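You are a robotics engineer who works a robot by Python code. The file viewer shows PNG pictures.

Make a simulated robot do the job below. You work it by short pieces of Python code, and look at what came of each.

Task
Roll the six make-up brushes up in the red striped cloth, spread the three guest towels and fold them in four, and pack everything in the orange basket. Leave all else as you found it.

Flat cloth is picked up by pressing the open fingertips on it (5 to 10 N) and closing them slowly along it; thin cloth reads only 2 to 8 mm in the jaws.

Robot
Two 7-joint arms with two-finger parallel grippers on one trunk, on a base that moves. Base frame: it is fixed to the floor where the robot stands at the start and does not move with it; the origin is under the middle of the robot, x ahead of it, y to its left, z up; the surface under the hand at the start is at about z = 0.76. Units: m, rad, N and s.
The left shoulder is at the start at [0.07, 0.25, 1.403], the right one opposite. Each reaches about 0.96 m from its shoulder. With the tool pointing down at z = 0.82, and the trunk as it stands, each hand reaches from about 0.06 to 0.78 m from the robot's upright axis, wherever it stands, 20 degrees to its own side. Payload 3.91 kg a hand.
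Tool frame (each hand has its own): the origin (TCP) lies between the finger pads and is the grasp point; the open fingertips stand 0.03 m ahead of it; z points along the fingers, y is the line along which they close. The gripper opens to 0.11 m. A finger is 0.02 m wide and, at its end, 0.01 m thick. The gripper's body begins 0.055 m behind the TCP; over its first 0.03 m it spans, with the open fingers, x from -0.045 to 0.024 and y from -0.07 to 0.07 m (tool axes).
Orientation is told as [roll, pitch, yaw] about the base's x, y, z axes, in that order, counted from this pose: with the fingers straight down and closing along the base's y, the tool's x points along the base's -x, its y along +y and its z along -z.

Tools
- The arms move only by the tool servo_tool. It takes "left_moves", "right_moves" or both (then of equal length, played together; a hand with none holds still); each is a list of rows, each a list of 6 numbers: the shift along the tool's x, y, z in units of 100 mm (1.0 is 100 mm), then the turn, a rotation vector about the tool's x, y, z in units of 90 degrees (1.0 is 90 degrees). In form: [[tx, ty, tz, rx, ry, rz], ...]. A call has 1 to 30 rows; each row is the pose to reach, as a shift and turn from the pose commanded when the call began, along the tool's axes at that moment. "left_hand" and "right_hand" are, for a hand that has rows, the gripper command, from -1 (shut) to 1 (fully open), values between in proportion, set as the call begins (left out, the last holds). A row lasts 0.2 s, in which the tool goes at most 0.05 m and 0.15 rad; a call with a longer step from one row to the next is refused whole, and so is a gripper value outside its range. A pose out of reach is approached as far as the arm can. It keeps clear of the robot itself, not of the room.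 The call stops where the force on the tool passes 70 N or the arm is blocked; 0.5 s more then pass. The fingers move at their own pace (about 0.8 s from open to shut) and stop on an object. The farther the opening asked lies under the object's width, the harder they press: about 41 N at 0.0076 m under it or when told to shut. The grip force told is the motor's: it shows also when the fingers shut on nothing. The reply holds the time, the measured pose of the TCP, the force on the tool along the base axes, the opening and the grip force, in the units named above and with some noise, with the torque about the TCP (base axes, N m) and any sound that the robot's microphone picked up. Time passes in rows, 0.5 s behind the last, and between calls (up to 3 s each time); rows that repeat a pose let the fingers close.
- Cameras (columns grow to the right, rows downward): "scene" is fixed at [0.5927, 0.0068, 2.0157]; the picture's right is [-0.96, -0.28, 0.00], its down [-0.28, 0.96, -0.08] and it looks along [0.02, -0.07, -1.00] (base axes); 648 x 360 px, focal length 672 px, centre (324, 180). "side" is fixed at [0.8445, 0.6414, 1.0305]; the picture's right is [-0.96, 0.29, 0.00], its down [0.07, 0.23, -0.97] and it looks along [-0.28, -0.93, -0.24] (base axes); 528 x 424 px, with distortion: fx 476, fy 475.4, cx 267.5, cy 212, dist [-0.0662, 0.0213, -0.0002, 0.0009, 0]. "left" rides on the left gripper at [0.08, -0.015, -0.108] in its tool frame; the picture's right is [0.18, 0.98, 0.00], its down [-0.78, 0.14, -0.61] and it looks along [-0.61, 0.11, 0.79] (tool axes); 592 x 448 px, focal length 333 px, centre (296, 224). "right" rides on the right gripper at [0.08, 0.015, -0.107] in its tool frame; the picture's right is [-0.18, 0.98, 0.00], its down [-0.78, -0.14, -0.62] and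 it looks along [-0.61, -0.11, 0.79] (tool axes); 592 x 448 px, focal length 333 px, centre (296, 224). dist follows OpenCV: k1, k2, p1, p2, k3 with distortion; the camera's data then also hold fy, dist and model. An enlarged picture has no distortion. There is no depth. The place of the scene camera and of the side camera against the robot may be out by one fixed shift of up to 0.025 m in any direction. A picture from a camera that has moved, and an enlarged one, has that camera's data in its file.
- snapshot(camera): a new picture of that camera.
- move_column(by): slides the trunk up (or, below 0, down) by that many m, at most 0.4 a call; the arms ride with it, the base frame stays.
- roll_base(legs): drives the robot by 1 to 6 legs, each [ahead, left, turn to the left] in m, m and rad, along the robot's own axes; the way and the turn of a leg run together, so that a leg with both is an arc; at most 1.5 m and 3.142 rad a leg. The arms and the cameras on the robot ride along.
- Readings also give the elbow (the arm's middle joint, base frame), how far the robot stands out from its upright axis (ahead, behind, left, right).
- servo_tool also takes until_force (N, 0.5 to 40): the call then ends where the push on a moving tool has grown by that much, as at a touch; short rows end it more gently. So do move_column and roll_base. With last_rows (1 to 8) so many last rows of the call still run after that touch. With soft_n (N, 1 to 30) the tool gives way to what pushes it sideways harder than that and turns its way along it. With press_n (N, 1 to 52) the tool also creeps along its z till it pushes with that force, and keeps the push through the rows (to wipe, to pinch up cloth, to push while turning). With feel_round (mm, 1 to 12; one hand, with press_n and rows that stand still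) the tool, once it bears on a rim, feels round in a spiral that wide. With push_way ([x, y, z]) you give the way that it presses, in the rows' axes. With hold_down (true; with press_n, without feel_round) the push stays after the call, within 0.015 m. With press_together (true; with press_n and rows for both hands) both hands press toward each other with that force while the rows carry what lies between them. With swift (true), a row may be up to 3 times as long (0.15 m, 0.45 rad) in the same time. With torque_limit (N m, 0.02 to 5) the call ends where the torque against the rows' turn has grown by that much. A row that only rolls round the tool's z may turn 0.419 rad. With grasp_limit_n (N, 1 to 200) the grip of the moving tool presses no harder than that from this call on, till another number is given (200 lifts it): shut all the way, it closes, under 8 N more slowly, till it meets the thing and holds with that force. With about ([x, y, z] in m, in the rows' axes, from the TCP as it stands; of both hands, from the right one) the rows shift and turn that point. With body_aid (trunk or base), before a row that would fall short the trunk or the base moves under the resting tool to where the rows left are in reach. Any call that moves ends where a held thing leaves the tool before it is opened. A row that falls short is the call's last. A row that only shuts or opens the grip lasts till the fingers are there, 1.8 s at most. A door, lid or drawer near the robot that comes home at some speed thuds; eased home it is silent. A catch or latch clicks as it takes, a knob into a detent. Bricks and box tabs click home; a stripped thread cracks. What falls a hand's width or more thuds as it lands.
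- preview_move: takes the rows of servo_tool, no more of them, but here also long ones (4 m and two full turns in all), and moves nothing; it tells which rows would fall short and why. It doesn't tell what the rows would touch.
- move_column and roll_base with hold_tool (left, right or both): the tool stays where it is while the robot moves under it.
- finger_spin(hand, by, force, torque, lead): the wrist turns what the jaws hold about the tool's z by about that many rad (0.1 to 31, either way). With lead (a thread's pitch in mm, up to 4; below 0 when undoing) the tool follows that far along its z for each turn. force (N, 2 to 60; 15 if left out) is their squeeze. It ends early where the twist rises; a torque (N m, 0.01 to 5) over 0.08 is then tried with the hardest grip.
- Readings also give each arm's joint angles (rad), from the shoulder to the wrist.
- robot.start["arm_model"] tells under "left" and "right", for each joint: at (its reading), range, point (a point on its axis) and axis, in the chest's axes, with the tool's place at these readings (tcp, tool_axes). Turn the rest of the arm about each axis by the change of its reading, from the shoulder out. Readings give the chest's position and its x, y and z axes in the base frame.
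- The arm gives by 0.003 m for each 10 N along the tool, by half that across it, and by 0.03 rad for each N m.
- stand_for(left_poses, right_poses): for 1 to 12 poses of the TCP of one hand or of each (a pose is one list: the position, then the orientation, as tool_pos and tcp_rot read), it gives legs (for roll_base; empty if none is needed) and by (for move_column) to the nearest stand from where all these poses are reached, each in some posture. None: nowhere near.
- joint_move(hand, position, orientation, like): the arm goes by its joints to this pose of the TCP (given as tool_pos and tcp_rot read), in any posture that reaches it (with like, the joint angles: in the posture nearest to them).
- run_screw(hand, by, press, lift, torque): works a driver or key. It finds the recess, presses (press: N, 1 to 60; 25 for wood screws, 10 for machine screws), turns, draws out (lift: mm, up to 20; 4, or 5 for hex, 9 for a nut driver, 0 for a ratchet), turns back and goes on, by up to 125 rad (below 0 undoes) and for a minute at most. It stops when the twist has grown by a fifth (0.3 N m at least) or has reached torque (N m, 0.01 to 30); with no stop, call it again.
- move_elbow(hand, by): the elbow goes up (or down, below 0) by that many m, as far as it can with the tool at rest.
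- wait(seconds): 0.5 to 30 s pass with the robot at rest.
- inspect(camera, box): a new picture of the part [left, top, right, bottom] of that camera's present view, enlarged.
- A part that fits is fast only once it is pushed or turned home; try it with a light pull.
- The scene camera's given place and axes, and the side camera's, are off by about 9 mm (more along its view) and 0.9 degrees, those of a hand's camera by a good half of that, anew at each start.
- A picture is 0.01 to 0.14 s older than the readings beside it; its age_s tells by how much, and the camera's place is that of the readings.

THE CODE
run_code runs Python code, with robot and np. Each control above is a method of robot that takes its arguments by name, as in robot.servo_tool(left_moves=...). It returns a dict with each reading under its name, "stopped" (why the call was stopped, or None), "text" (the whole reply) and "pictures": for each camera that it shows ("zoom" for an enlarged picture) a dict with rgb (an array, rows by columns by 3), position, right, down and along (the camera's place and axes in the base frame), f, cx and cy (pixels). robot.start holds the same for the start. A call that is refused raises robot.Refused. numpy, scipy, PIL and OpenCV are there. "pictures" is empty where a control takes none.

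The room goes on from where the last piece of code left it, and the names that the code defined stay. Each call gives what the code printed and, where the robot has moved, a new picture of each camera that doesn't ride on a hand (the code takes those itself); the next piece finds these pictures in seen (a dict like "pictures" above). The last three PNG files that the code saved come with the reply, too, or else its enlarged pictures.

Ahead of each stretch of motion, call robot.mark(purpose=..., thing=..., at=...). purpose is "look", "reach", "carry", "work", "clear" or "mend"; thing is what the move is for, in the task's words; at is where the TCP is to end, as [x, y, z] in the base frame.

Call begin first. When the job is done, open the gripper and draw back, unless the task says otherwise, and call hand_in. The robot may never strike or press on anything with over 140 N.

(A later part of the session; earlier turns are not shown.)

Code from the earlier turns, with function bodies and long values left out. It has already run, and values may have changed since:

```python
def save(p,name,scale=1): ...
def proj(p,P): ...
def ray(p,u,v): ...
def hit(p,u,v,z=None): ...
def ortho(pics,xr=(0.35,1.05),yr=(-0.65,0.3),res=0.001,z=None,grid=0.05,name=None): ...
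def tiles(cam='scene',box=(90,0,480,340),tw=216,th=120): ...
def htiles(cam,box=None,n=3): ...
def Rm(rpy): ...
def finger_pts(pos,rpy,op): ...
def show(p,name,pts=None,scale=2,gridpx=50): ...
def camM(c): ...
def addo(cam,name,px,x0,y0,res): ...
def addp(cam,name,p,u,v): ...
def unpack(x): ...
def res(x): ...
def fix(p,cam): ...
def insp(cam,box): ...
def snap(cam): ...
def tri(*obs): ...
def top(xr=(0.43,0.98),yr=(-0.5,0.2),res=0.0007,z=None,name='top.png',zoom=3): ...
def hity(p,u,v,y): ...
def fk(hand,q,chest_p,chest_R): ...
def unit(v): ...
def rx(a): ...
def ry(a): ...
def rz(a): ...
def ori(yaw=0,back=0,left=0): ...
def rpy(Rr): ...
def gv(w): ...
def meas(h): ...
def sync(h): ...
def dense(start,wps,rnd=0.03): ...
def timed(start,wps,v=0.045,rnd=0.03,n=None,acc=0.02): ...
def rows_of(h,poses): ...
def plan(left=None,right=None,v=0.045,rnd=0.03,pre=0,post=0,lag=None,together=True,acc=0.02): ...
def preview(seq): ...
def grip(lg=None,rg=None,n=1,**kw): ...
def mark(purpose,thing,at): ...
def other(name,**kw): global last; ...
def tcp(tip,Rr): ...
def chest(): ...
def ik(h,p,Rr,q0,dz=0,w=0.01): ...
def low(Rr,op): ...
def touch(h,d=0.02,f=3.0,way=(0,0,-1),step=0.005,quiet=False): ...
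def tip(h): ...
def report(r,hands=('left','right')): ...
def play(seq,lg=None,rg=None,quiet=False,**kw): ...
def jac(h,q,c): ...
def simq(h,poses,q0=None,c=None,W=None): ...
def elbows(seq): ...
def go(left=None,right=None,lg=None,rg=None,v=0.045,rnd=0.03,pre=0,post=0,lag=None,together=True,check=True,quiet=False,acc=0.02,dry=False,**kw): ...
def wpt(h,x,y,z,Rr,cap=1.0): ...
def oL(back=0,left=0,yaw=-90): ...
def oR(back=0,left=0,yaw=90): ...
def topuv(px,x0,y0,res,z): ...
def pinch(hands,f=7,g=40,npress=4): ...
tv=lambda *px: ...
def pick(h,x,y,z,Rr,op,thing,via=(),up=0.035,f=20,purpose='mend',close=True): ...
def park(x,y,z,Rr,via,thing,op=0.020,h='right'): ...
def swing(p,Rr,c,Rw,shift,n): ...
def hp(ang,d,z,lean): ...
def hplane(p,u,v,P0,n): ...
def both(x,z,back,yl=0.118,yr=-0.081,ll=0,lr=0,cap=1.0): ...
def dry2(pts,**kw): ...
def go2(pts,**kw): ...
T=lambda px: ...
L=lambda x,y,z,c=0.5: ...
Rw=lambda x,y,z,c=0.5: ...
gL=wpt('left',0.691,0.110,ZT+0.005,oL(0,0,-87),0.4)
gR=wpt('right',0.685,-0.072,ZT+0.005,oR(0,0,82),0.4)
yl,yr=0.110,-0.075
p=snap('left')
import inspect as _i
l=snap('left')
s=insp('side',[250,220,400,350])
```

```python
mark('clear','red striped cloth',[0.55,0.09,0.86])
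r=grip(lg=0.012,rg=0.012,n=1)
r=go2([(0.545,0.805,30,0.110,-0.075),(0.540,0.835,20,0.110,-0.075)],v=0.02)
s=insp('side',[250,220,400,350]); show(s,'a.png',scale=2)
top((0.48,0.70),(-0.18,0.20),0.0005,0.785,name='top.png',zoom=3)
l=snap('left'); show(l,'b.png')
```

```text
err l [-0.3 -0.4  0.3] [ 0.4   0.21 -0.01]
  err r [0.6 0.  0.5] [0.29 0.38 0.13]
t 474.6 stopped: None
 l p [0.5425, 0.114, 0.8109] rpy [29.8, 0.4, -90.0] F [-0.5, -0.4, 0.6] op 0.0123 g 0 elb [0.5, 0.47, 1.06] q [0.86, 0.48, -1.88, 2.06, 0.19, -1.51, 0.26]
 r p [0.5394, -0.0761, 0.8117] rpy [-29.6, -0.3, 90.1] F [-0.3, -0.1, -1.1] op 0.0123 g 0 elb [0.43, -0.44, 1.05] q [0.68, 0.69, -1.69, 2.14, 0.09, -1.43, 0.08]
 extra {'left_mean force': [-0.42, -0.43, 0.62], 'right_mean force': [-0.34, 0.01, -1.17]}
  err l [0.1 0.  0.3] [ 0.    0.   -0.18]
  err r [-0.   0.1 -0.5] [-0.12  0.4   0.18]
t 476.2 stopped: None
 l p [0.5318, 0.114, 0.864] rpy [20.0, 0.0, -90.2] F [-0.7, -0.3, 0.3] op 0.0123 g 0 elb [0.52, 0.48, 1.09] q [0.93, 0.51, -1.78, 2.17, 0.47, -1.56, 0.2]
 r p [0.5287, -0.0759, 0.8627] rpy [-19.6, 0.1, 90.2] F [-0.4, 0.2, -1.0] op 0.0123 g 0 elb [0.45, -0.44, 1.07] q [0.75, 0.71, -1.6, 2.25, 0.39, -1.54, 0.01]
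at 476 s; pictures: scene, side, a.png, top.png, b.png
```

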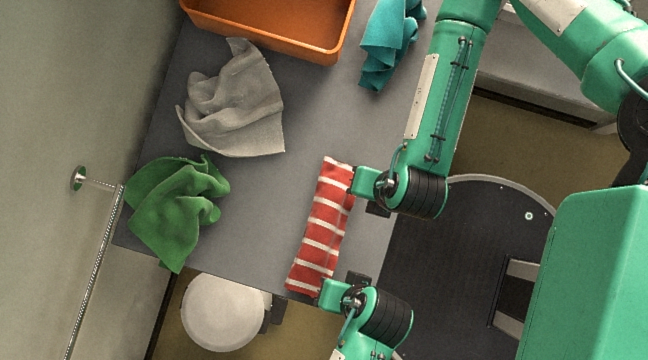

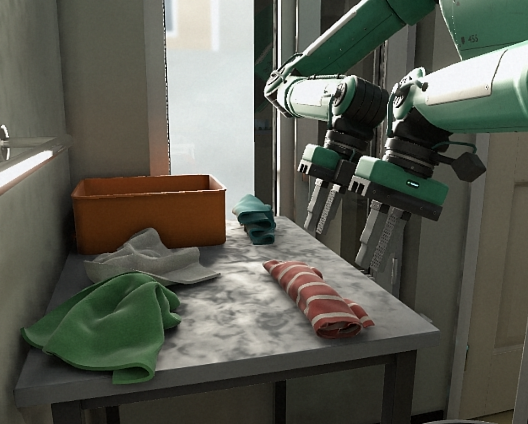

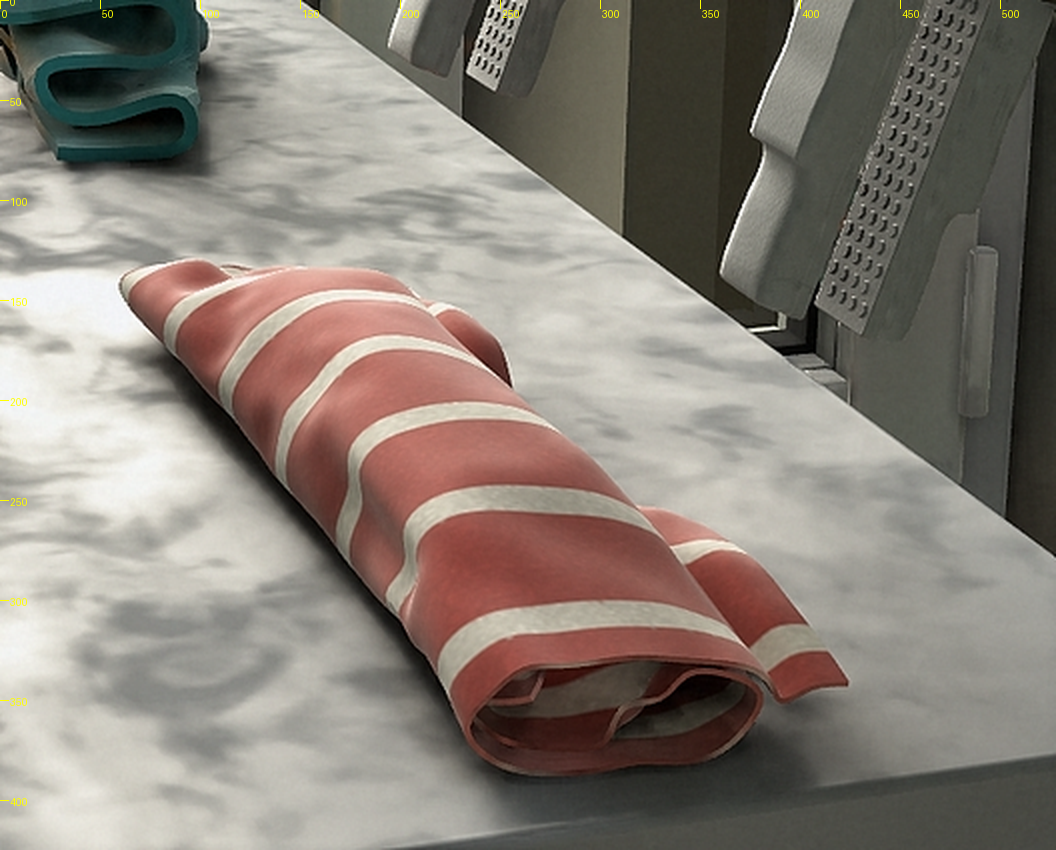

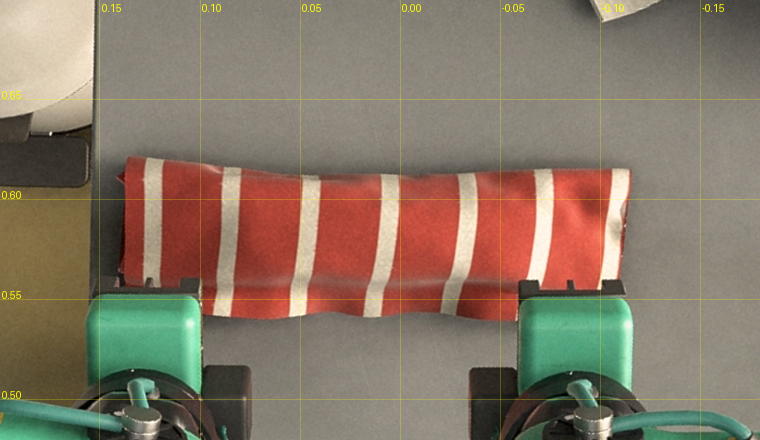

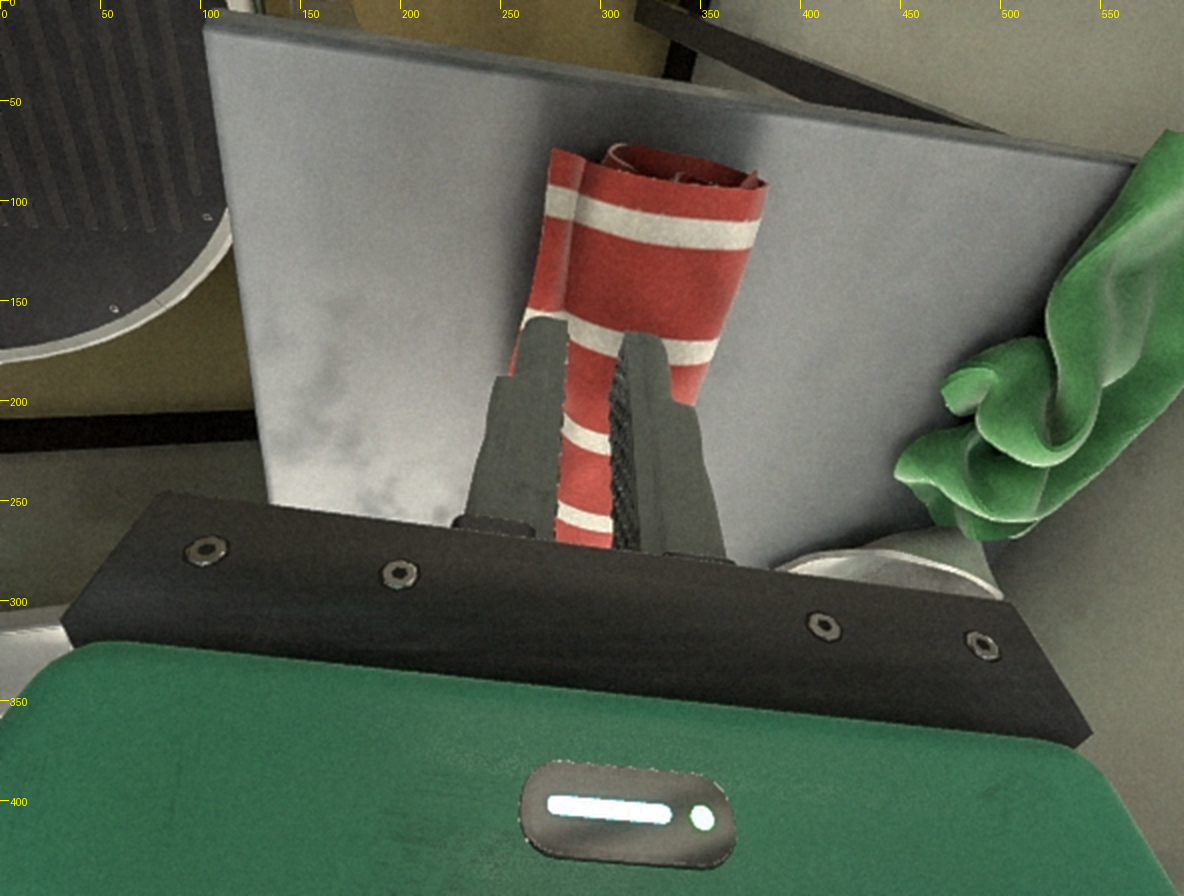

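```python
mark('reach','roll of brushes',[0.586,0.014,0.795])
r=go(left=[wpt('left',0.56,0.17,0.86,oL(12,0)),wpt('left',0.60,0.21,0.89,oL(5,0))],
     right=[wpt('right',0.565,-0.03,0.835,oR(8,0)),wpt('right',0.586,0.014,0.812,oR(0,0))],rg=0.070,lg=0.03,v=0.03)
p=snap('right'); 
pts=[(0.552,0.014,0.765),(0.620,0.014,0.765)]
show(p,'b.png')
s=insp('side',[250,220,400,350]); show(s,'a.png',scale=2)
top((0.48,0.70),(-0.18,0.20),0.0005,0.78,name='top.png',zoom=3)
```

```text
err l [0.4 0.6 0.5] [ 0.29  0.07 -0.01]
  err r [ 0.2  0.2 -0.7] [-0.11  0.29  0.13]
t 478.4 stopped: None
 l p [0.5998, 0.2146, 0.9209] rpy [4.9, 0.3, -90.0] F [-0.3, -0.5, 0.3] op 0.0302 g 0 elb [0.5, 0.57, 1.17] q [1.12, 0.79, -1.64, 2.13, 1.0, -1.42, -0.16]
 r p [0.5852, 0.0132, 0.8413] rpy [0.3, 0.1, 90.1] F [-0.2, -0.3, -0.2] op 0.0703 g 0 elb [0.51, -0.35, 1.06] q [0.84, 0.43, -1.48, 1.86, 0.87, -1.54, -0.16]
at 478 s; pictures: scene, side, b.png, a.png, top.png
```

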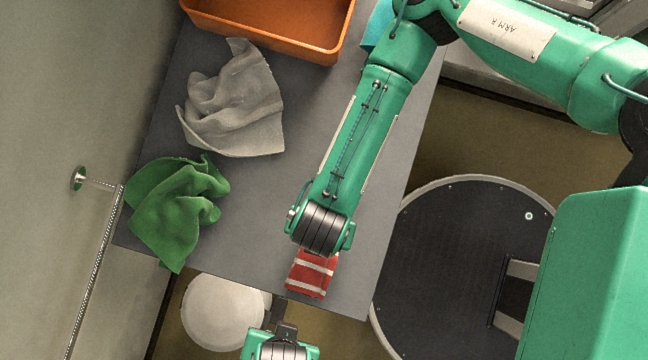

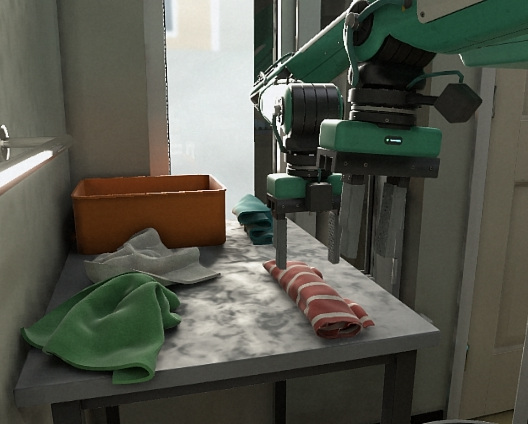

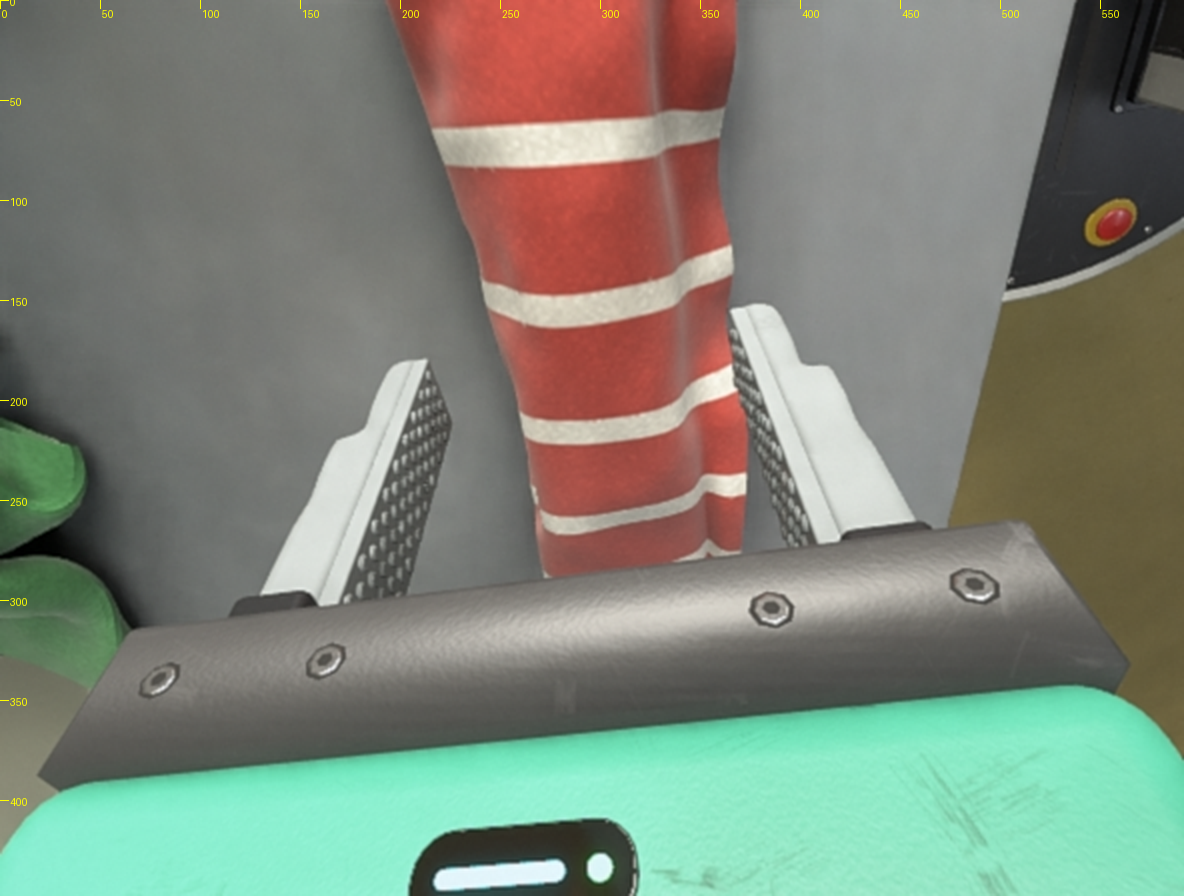

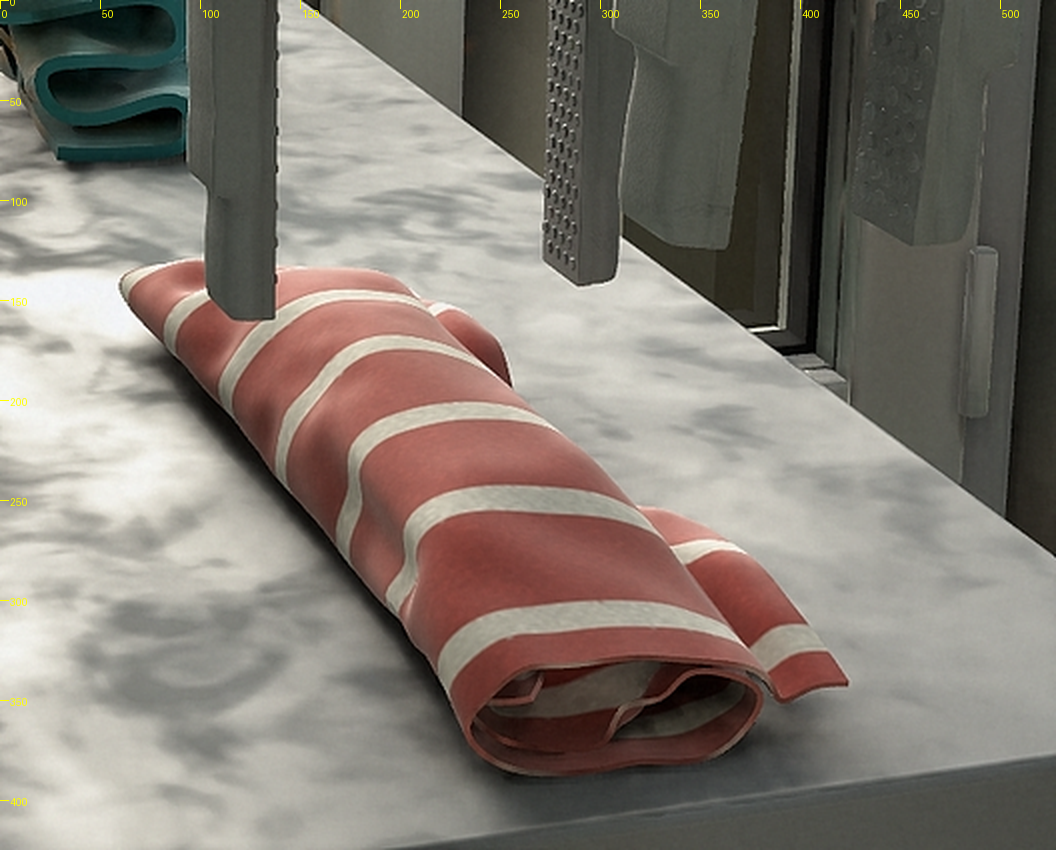

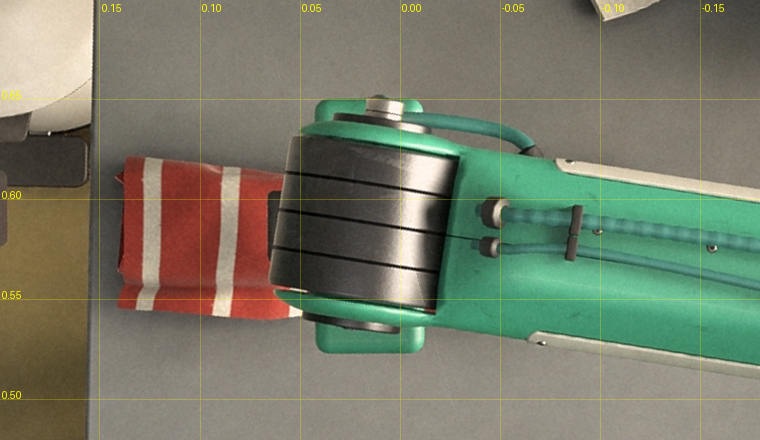

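```python
mark('reach','roll of brushes',[0.586,0.014,0.794])
r=go(right=[wpt('right',0.5865,0.014,0.78,oR(0,0)),wpt('right',0.586,0.014,0.7635,oR(0,0))],v=0.012,until_force=5)
p=snap('right'); show(p,'b.png')
s=insp('side',[250,220,400,350]); show(s,'a.png',scale=2)
print(tip('right'))
```

```text
err r [0.1 0.1 0.1] [-0.23  0.29  0.13]
t 480.7 stopped: None
 r p [0.5851, 0.0131, 0.7936] rpy [0.3, 0.2, 90.1] F [-0.3, -0.1, 0.1] op 0.0703 g 0 elb [0.5, -0.34, 1.04] q [0.79, 0.42, -1.51, 1.77, 0.82, -1.46, -0.2]
[0.58495027 0.01297967 0.76360061]
at 481 s; pictures: scene, side, b.png, a.png
```

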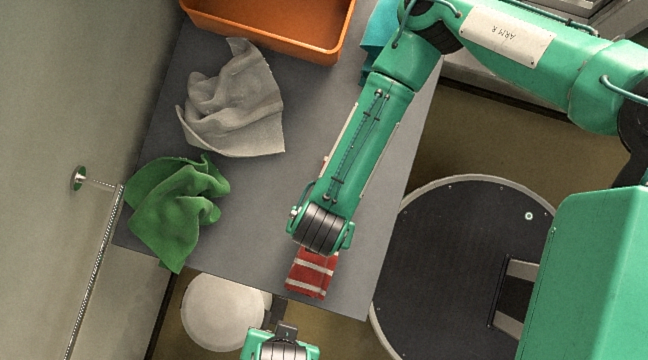

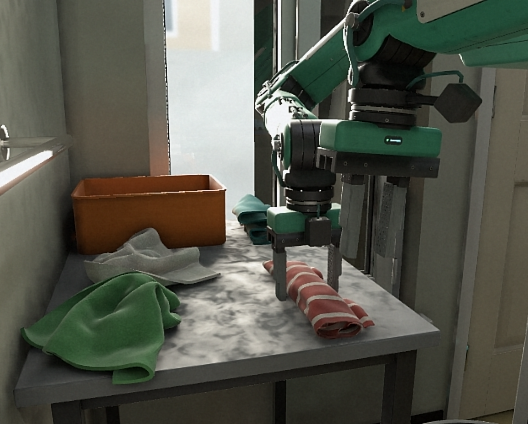

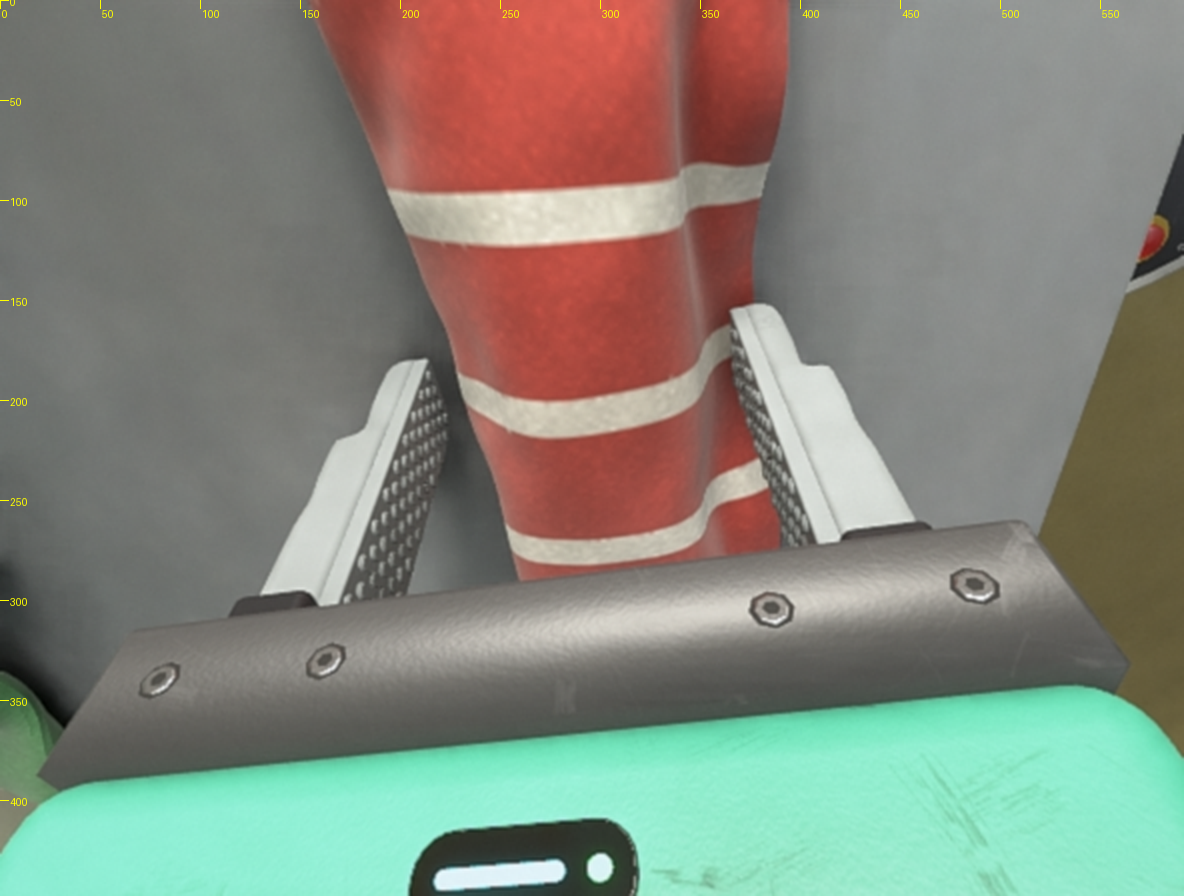

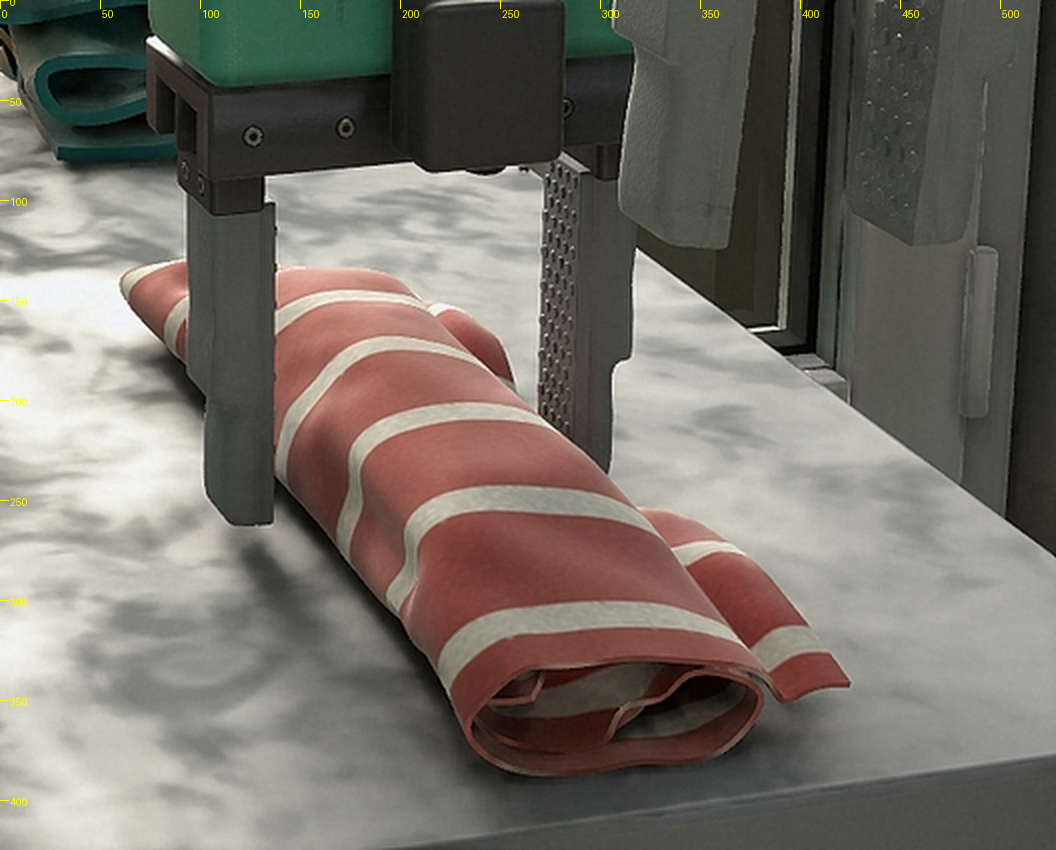

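```python
r=grip(rg=0.0,n=1,grasp_limit_n=7)
p=snap('right'); show(p,'b.png')
s=insp('side',[250,220,400,350]); show(s,'a.png',scale=2)
```

```text
err r [-0.4 -0.2  0.1] [-0.    0.4   0.18]
t 483.1 stopped: None
 r p [0.5847, 0.0129, 0.7937] rpy [0.4, 0.0, 90.2] F [-0.3, -0.1, -0.2] op 0.0403 g 8 elb [0.5, -0.34, 1.04] q [0.79, 0.42, -1.51, 1.77, 0.82, -1.46, -0.2]
 extra {'left_mean force': [-0.48, -0.5, 0.24], 'right_mean force': [-0.38, -0.08, -0.03]}
at 484 s; pictures: scene, side, b.png, a.png
```

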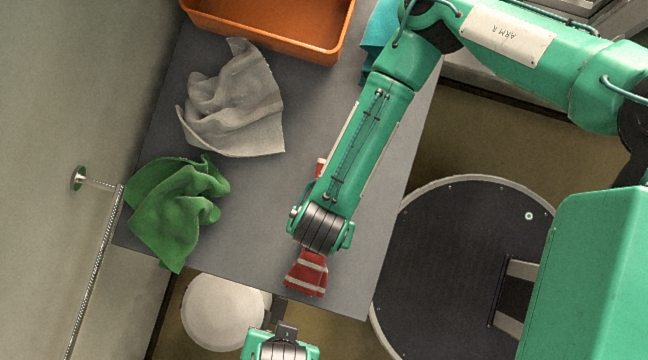

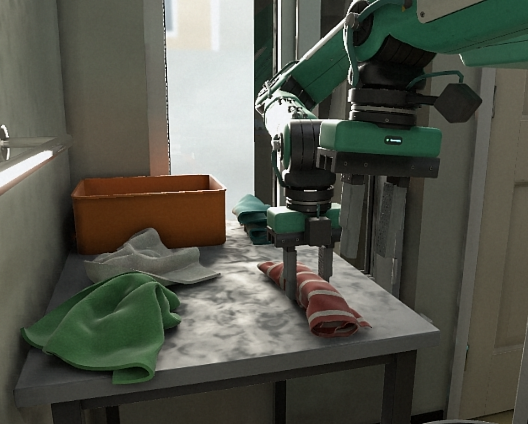

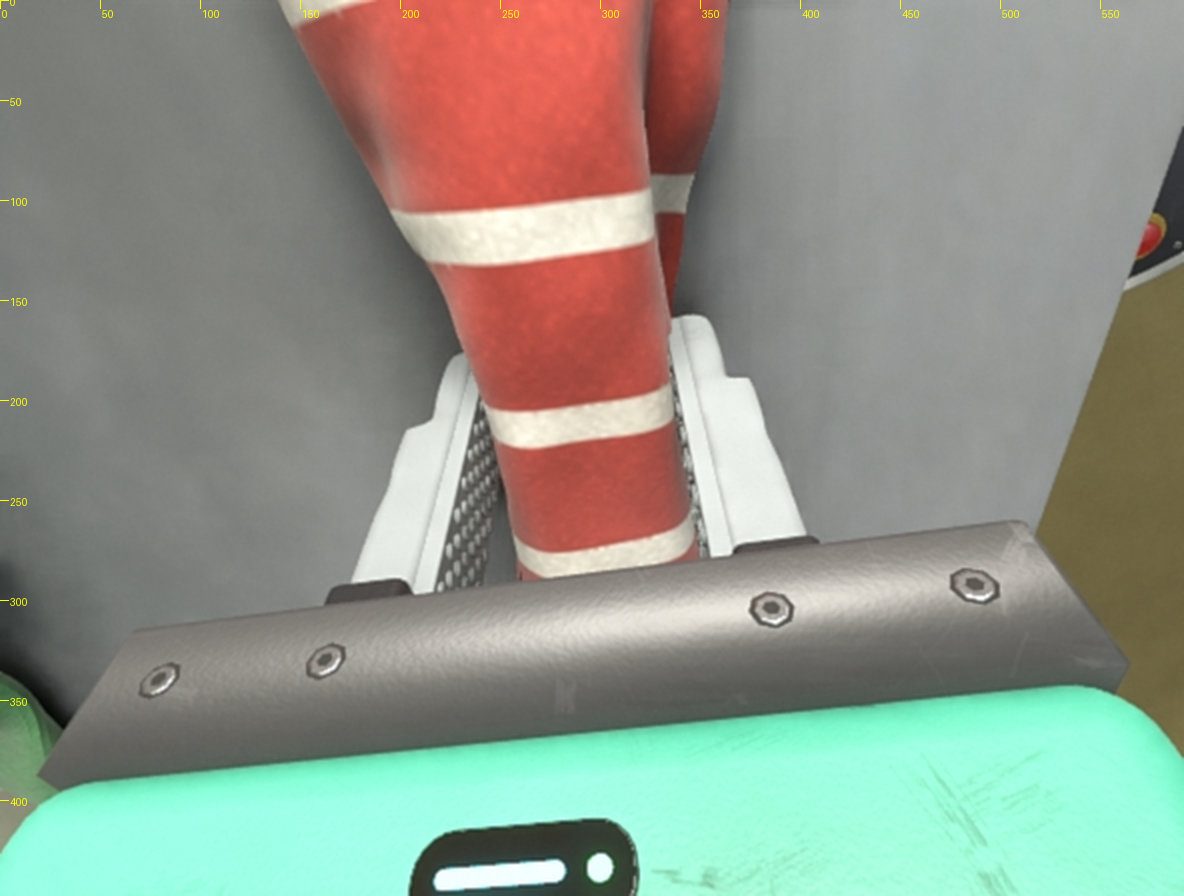

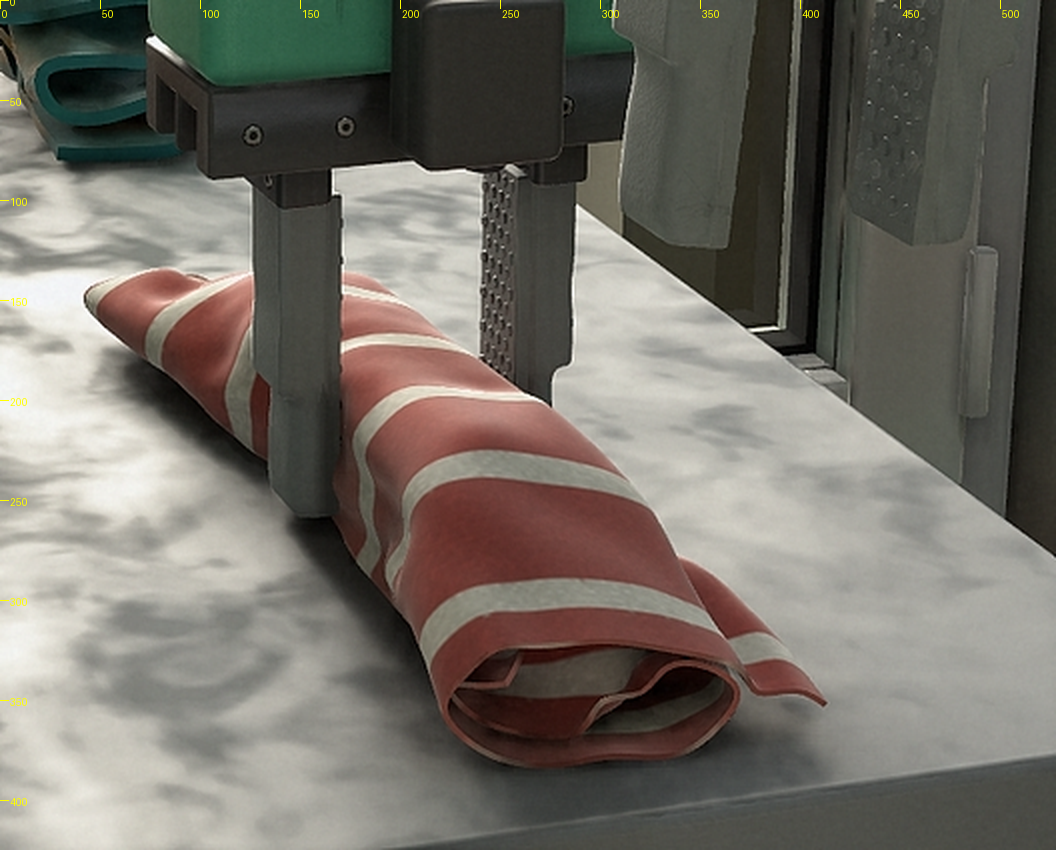

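```python
r=grip(rg=0.0,n=3,grasp_limit_n=20)
p=snap('right'); show(p,'b.png')
s=insp('side',[250,220,400,350]); show(s,'a.png',scale=2)
```

```text
err r [ 0.  -0.1  0. ] [-0.    0.52  0.18]
t 488.3 stopped: None
 r p [0.5847, 0.0128, 0.7937] rpy [0.5, 0.0, 90.2] F [-0.5, -0.4, -0.1] op 0.0395 g 17 elb [0.5, -0.34, 1.04] q [0.79, 0.42, -1.51, 1.77, 0.82, -1.46, -0.2]
 extra {'left_mean force': [-0.44, -0.59, 0.2], 'right_mean force': [-0.38, -0.2, -0.13]}
at 489 s; pictures: scene, side, b.png, a.png
```

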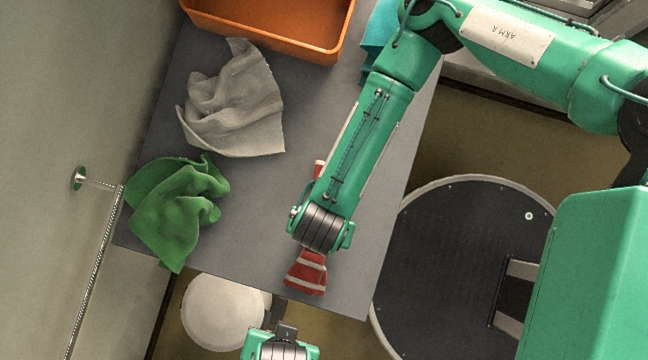

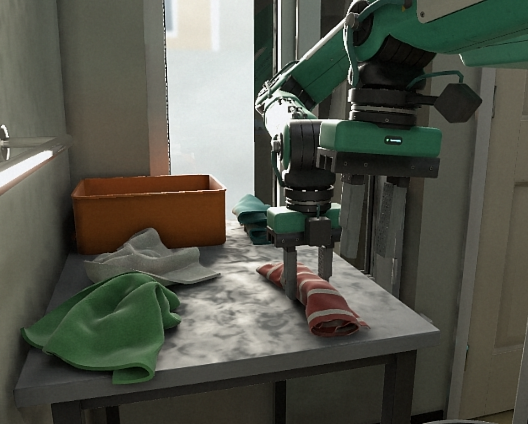

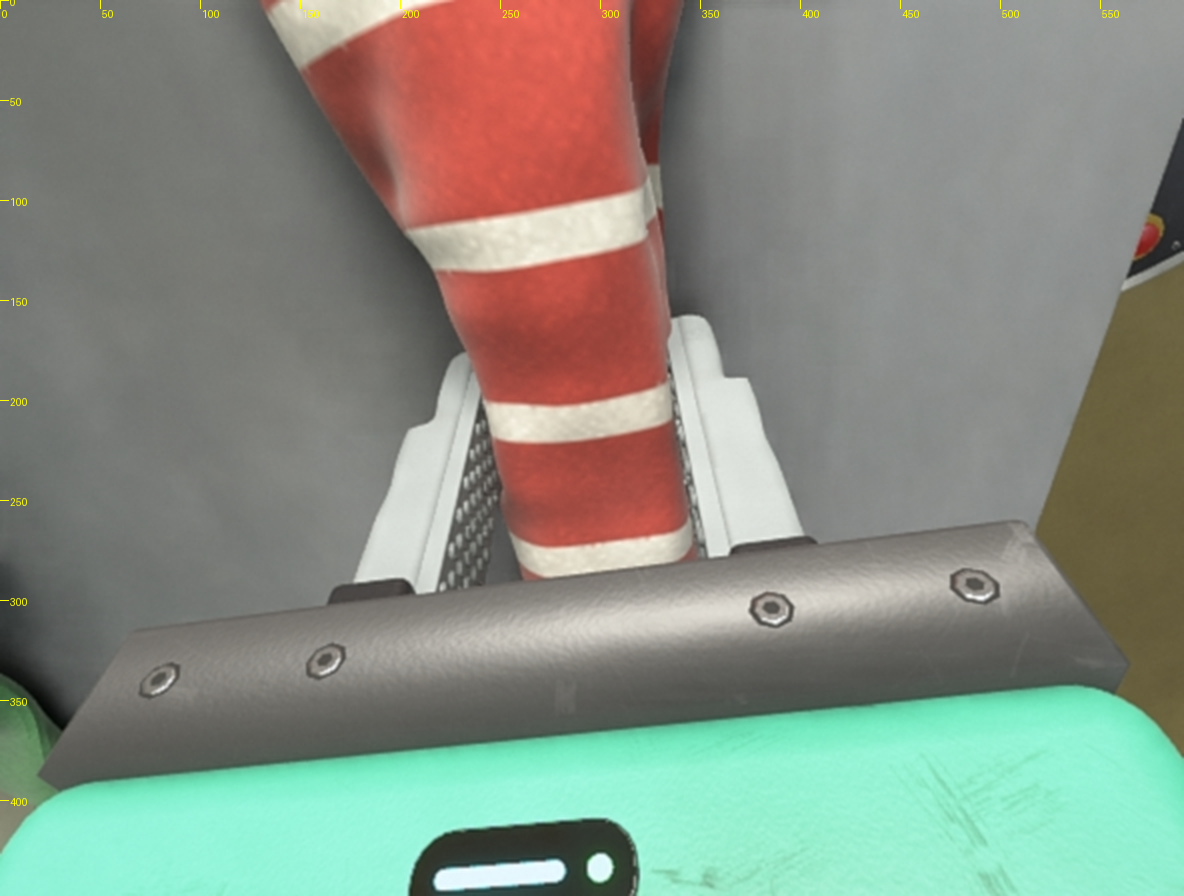

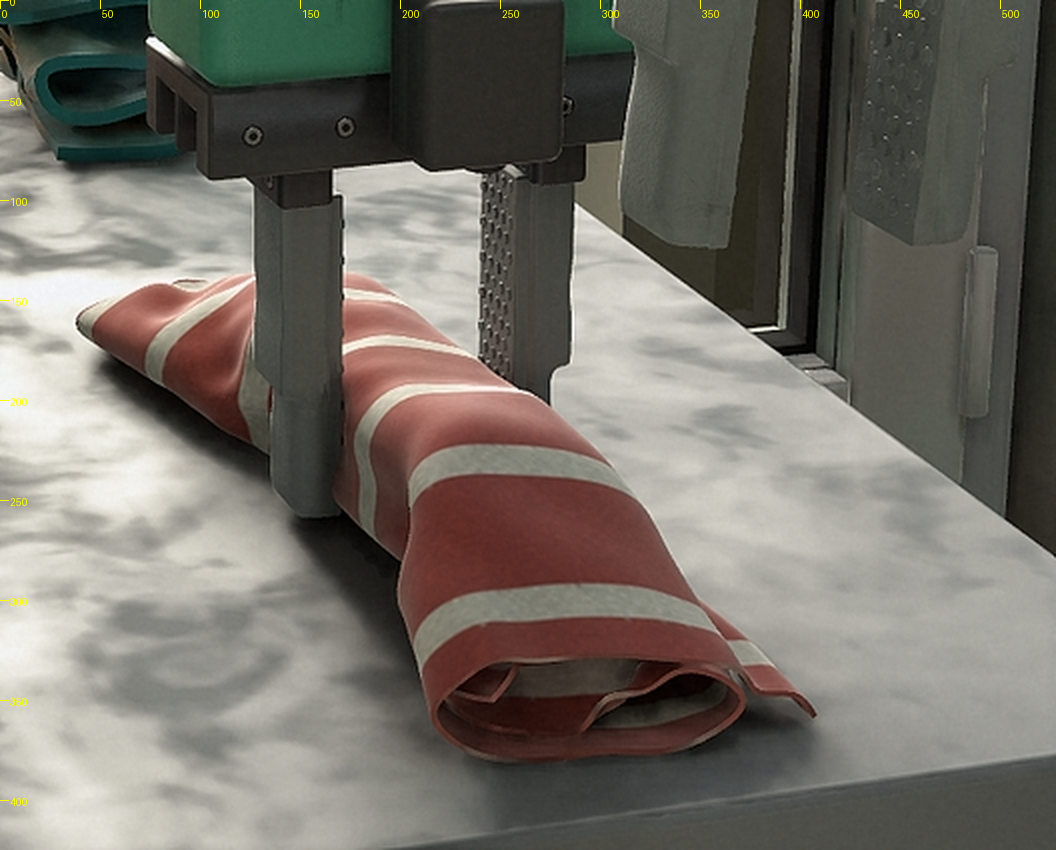

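```python
mark('carry','roll of brushes',[0.785,-0.43,0.80])
r=go(right=[wpt('right',0.586,0.014,0.7735,oR(0,0))],v=0.006,post=3)
p=snap('right'); show(p,'b.png')
s=insp('side',[250,220,400,350]); show(s,'a.png',scale=2)
print(r['right_torque'])
```

```text
err r [ 0.2 -0.2 -0.7] [-0.    0.52  0.18]
t 491.2 stopped: None
 r p [0.5852, 0.0128, 0.8028] rpy [0.5, 0.0, 90.2] F [3.1, 0.5, -0.1] op 0.0395 g 17 elb [0.5, -0.35, 1.04] q [0.8, 0.42, -1.5, 1.78, 0.83, -1.48, -0.2]
 extra {'left_mean force': [-0.37, -0.57, 0.19], 'right_mean force': [0.12, -0.03, -0.92]}
[0.03, -0.02, -0.01]
at 492 s; pictures: scene, side, b.png, a.png
```

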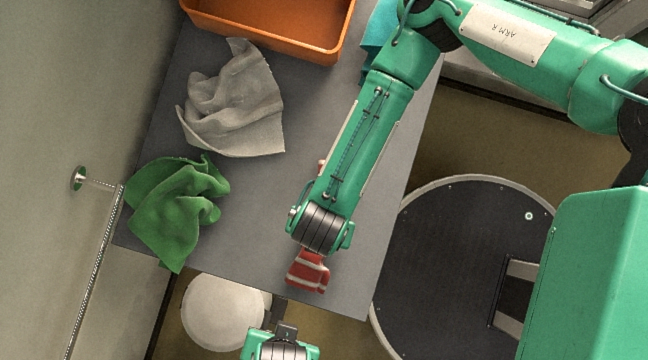

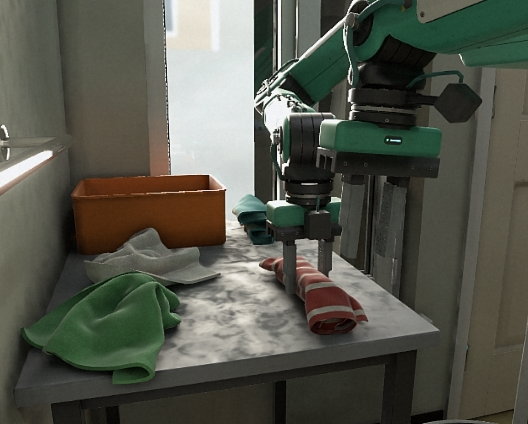

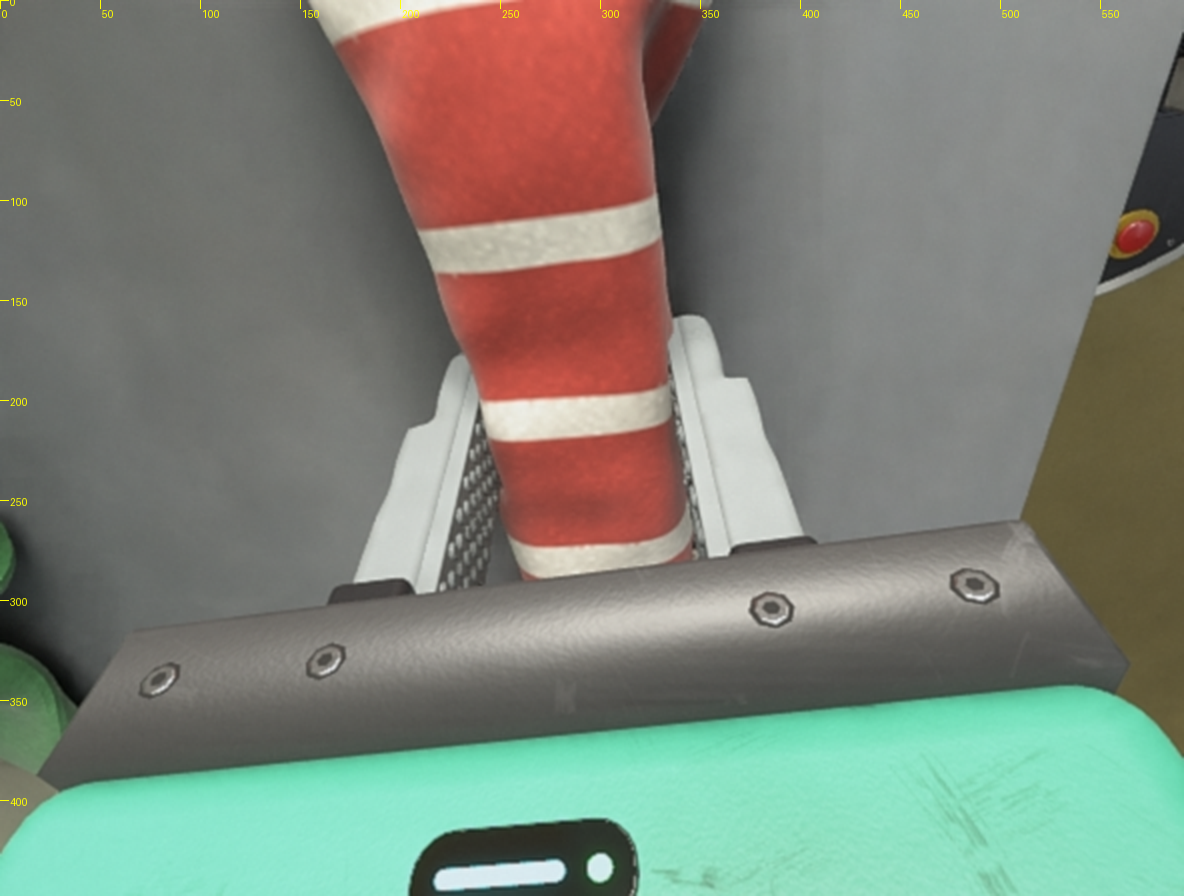

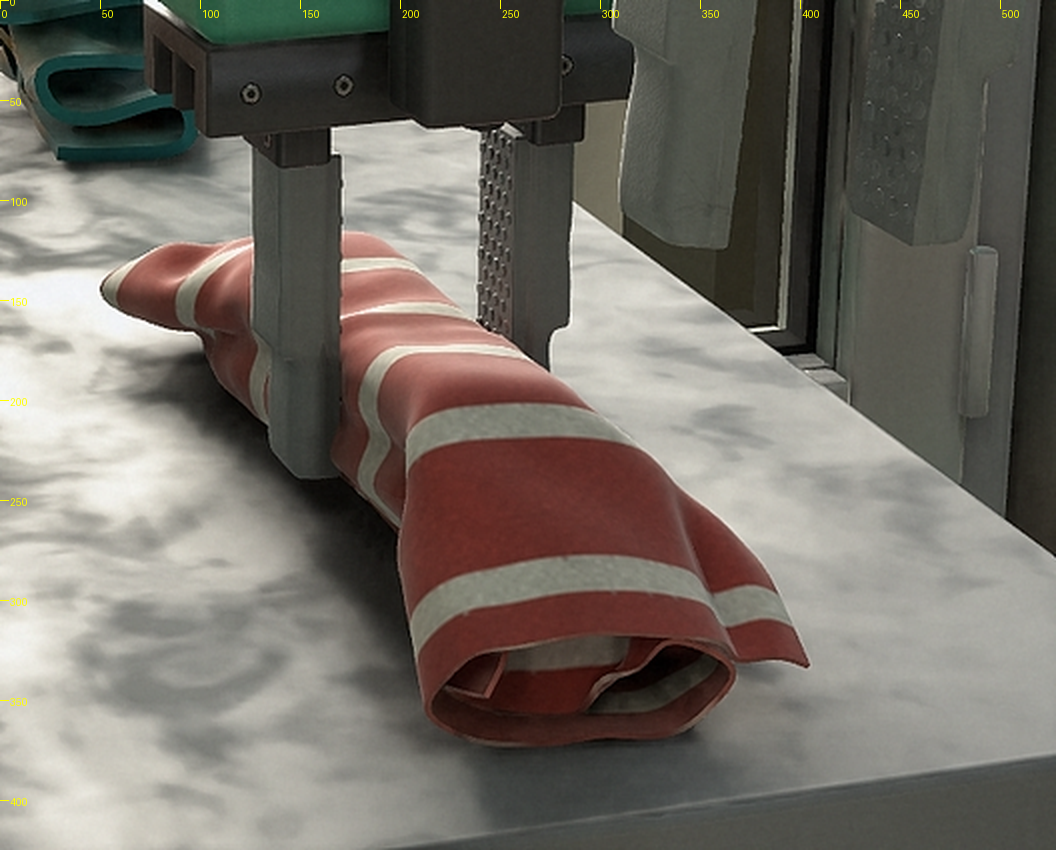

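```python
p=snap('right'); show(p,'b.png')
s=insp('side',[250,220,400,350]); show(s,'a.png',scale=2)
W=[wpt('right',0.60,-0.02,0.82,ori(78,0,0)),wpt('right',0.67,-0.14,0.895,ori(40,0,4)),wpt('right',0.76,-0.30,0.905,ori(5,0,10)),wpt('right',0.785,-0.40,0.90,ori(-1,0,12))]
go(right=W,dry=True)
W2=W+[wpt('right',0.785,-0.42,0.82,ori(-1,0,15)),wpt('right',0.785,-0.435,0.775,ori(-1,0,18))]
go(right=W2,dry=True)
```

```text
15 every row is in reach {'right': {'ymin': np.float64(-0.5), 'ymax': np.float64(-0.351), 'zmin': np.float64(1.047), 'end': array([ 0.44, -0.5 ,  1.15]), 'q': array([ 0.9 ,  0.89, -1.04,  1.44,  0.99, -1.59,  0.47]), 'margin': array([1.95, 0.84, 1.08, 0.6 , 1.86, 0.32, 2.44])}}
18 every row is in reach {'right': {'ymin': np.float64(-0.498), 'ymax': np.float64(-0.35), 'zmin': np.float64(1.047), 'end': array([ 0.45, -0.47,  1.11]), 'q': array([ 0.8 ,  0.79, -1.13,  1.19,  0.83, -1.38,  0.44]), 'margin': array([1.95, 0.84, 1.08, 0.6 , 1.86, 0.32, 2.44])}}
at 498 s; pictures: scene, side, b.png, a.png
```

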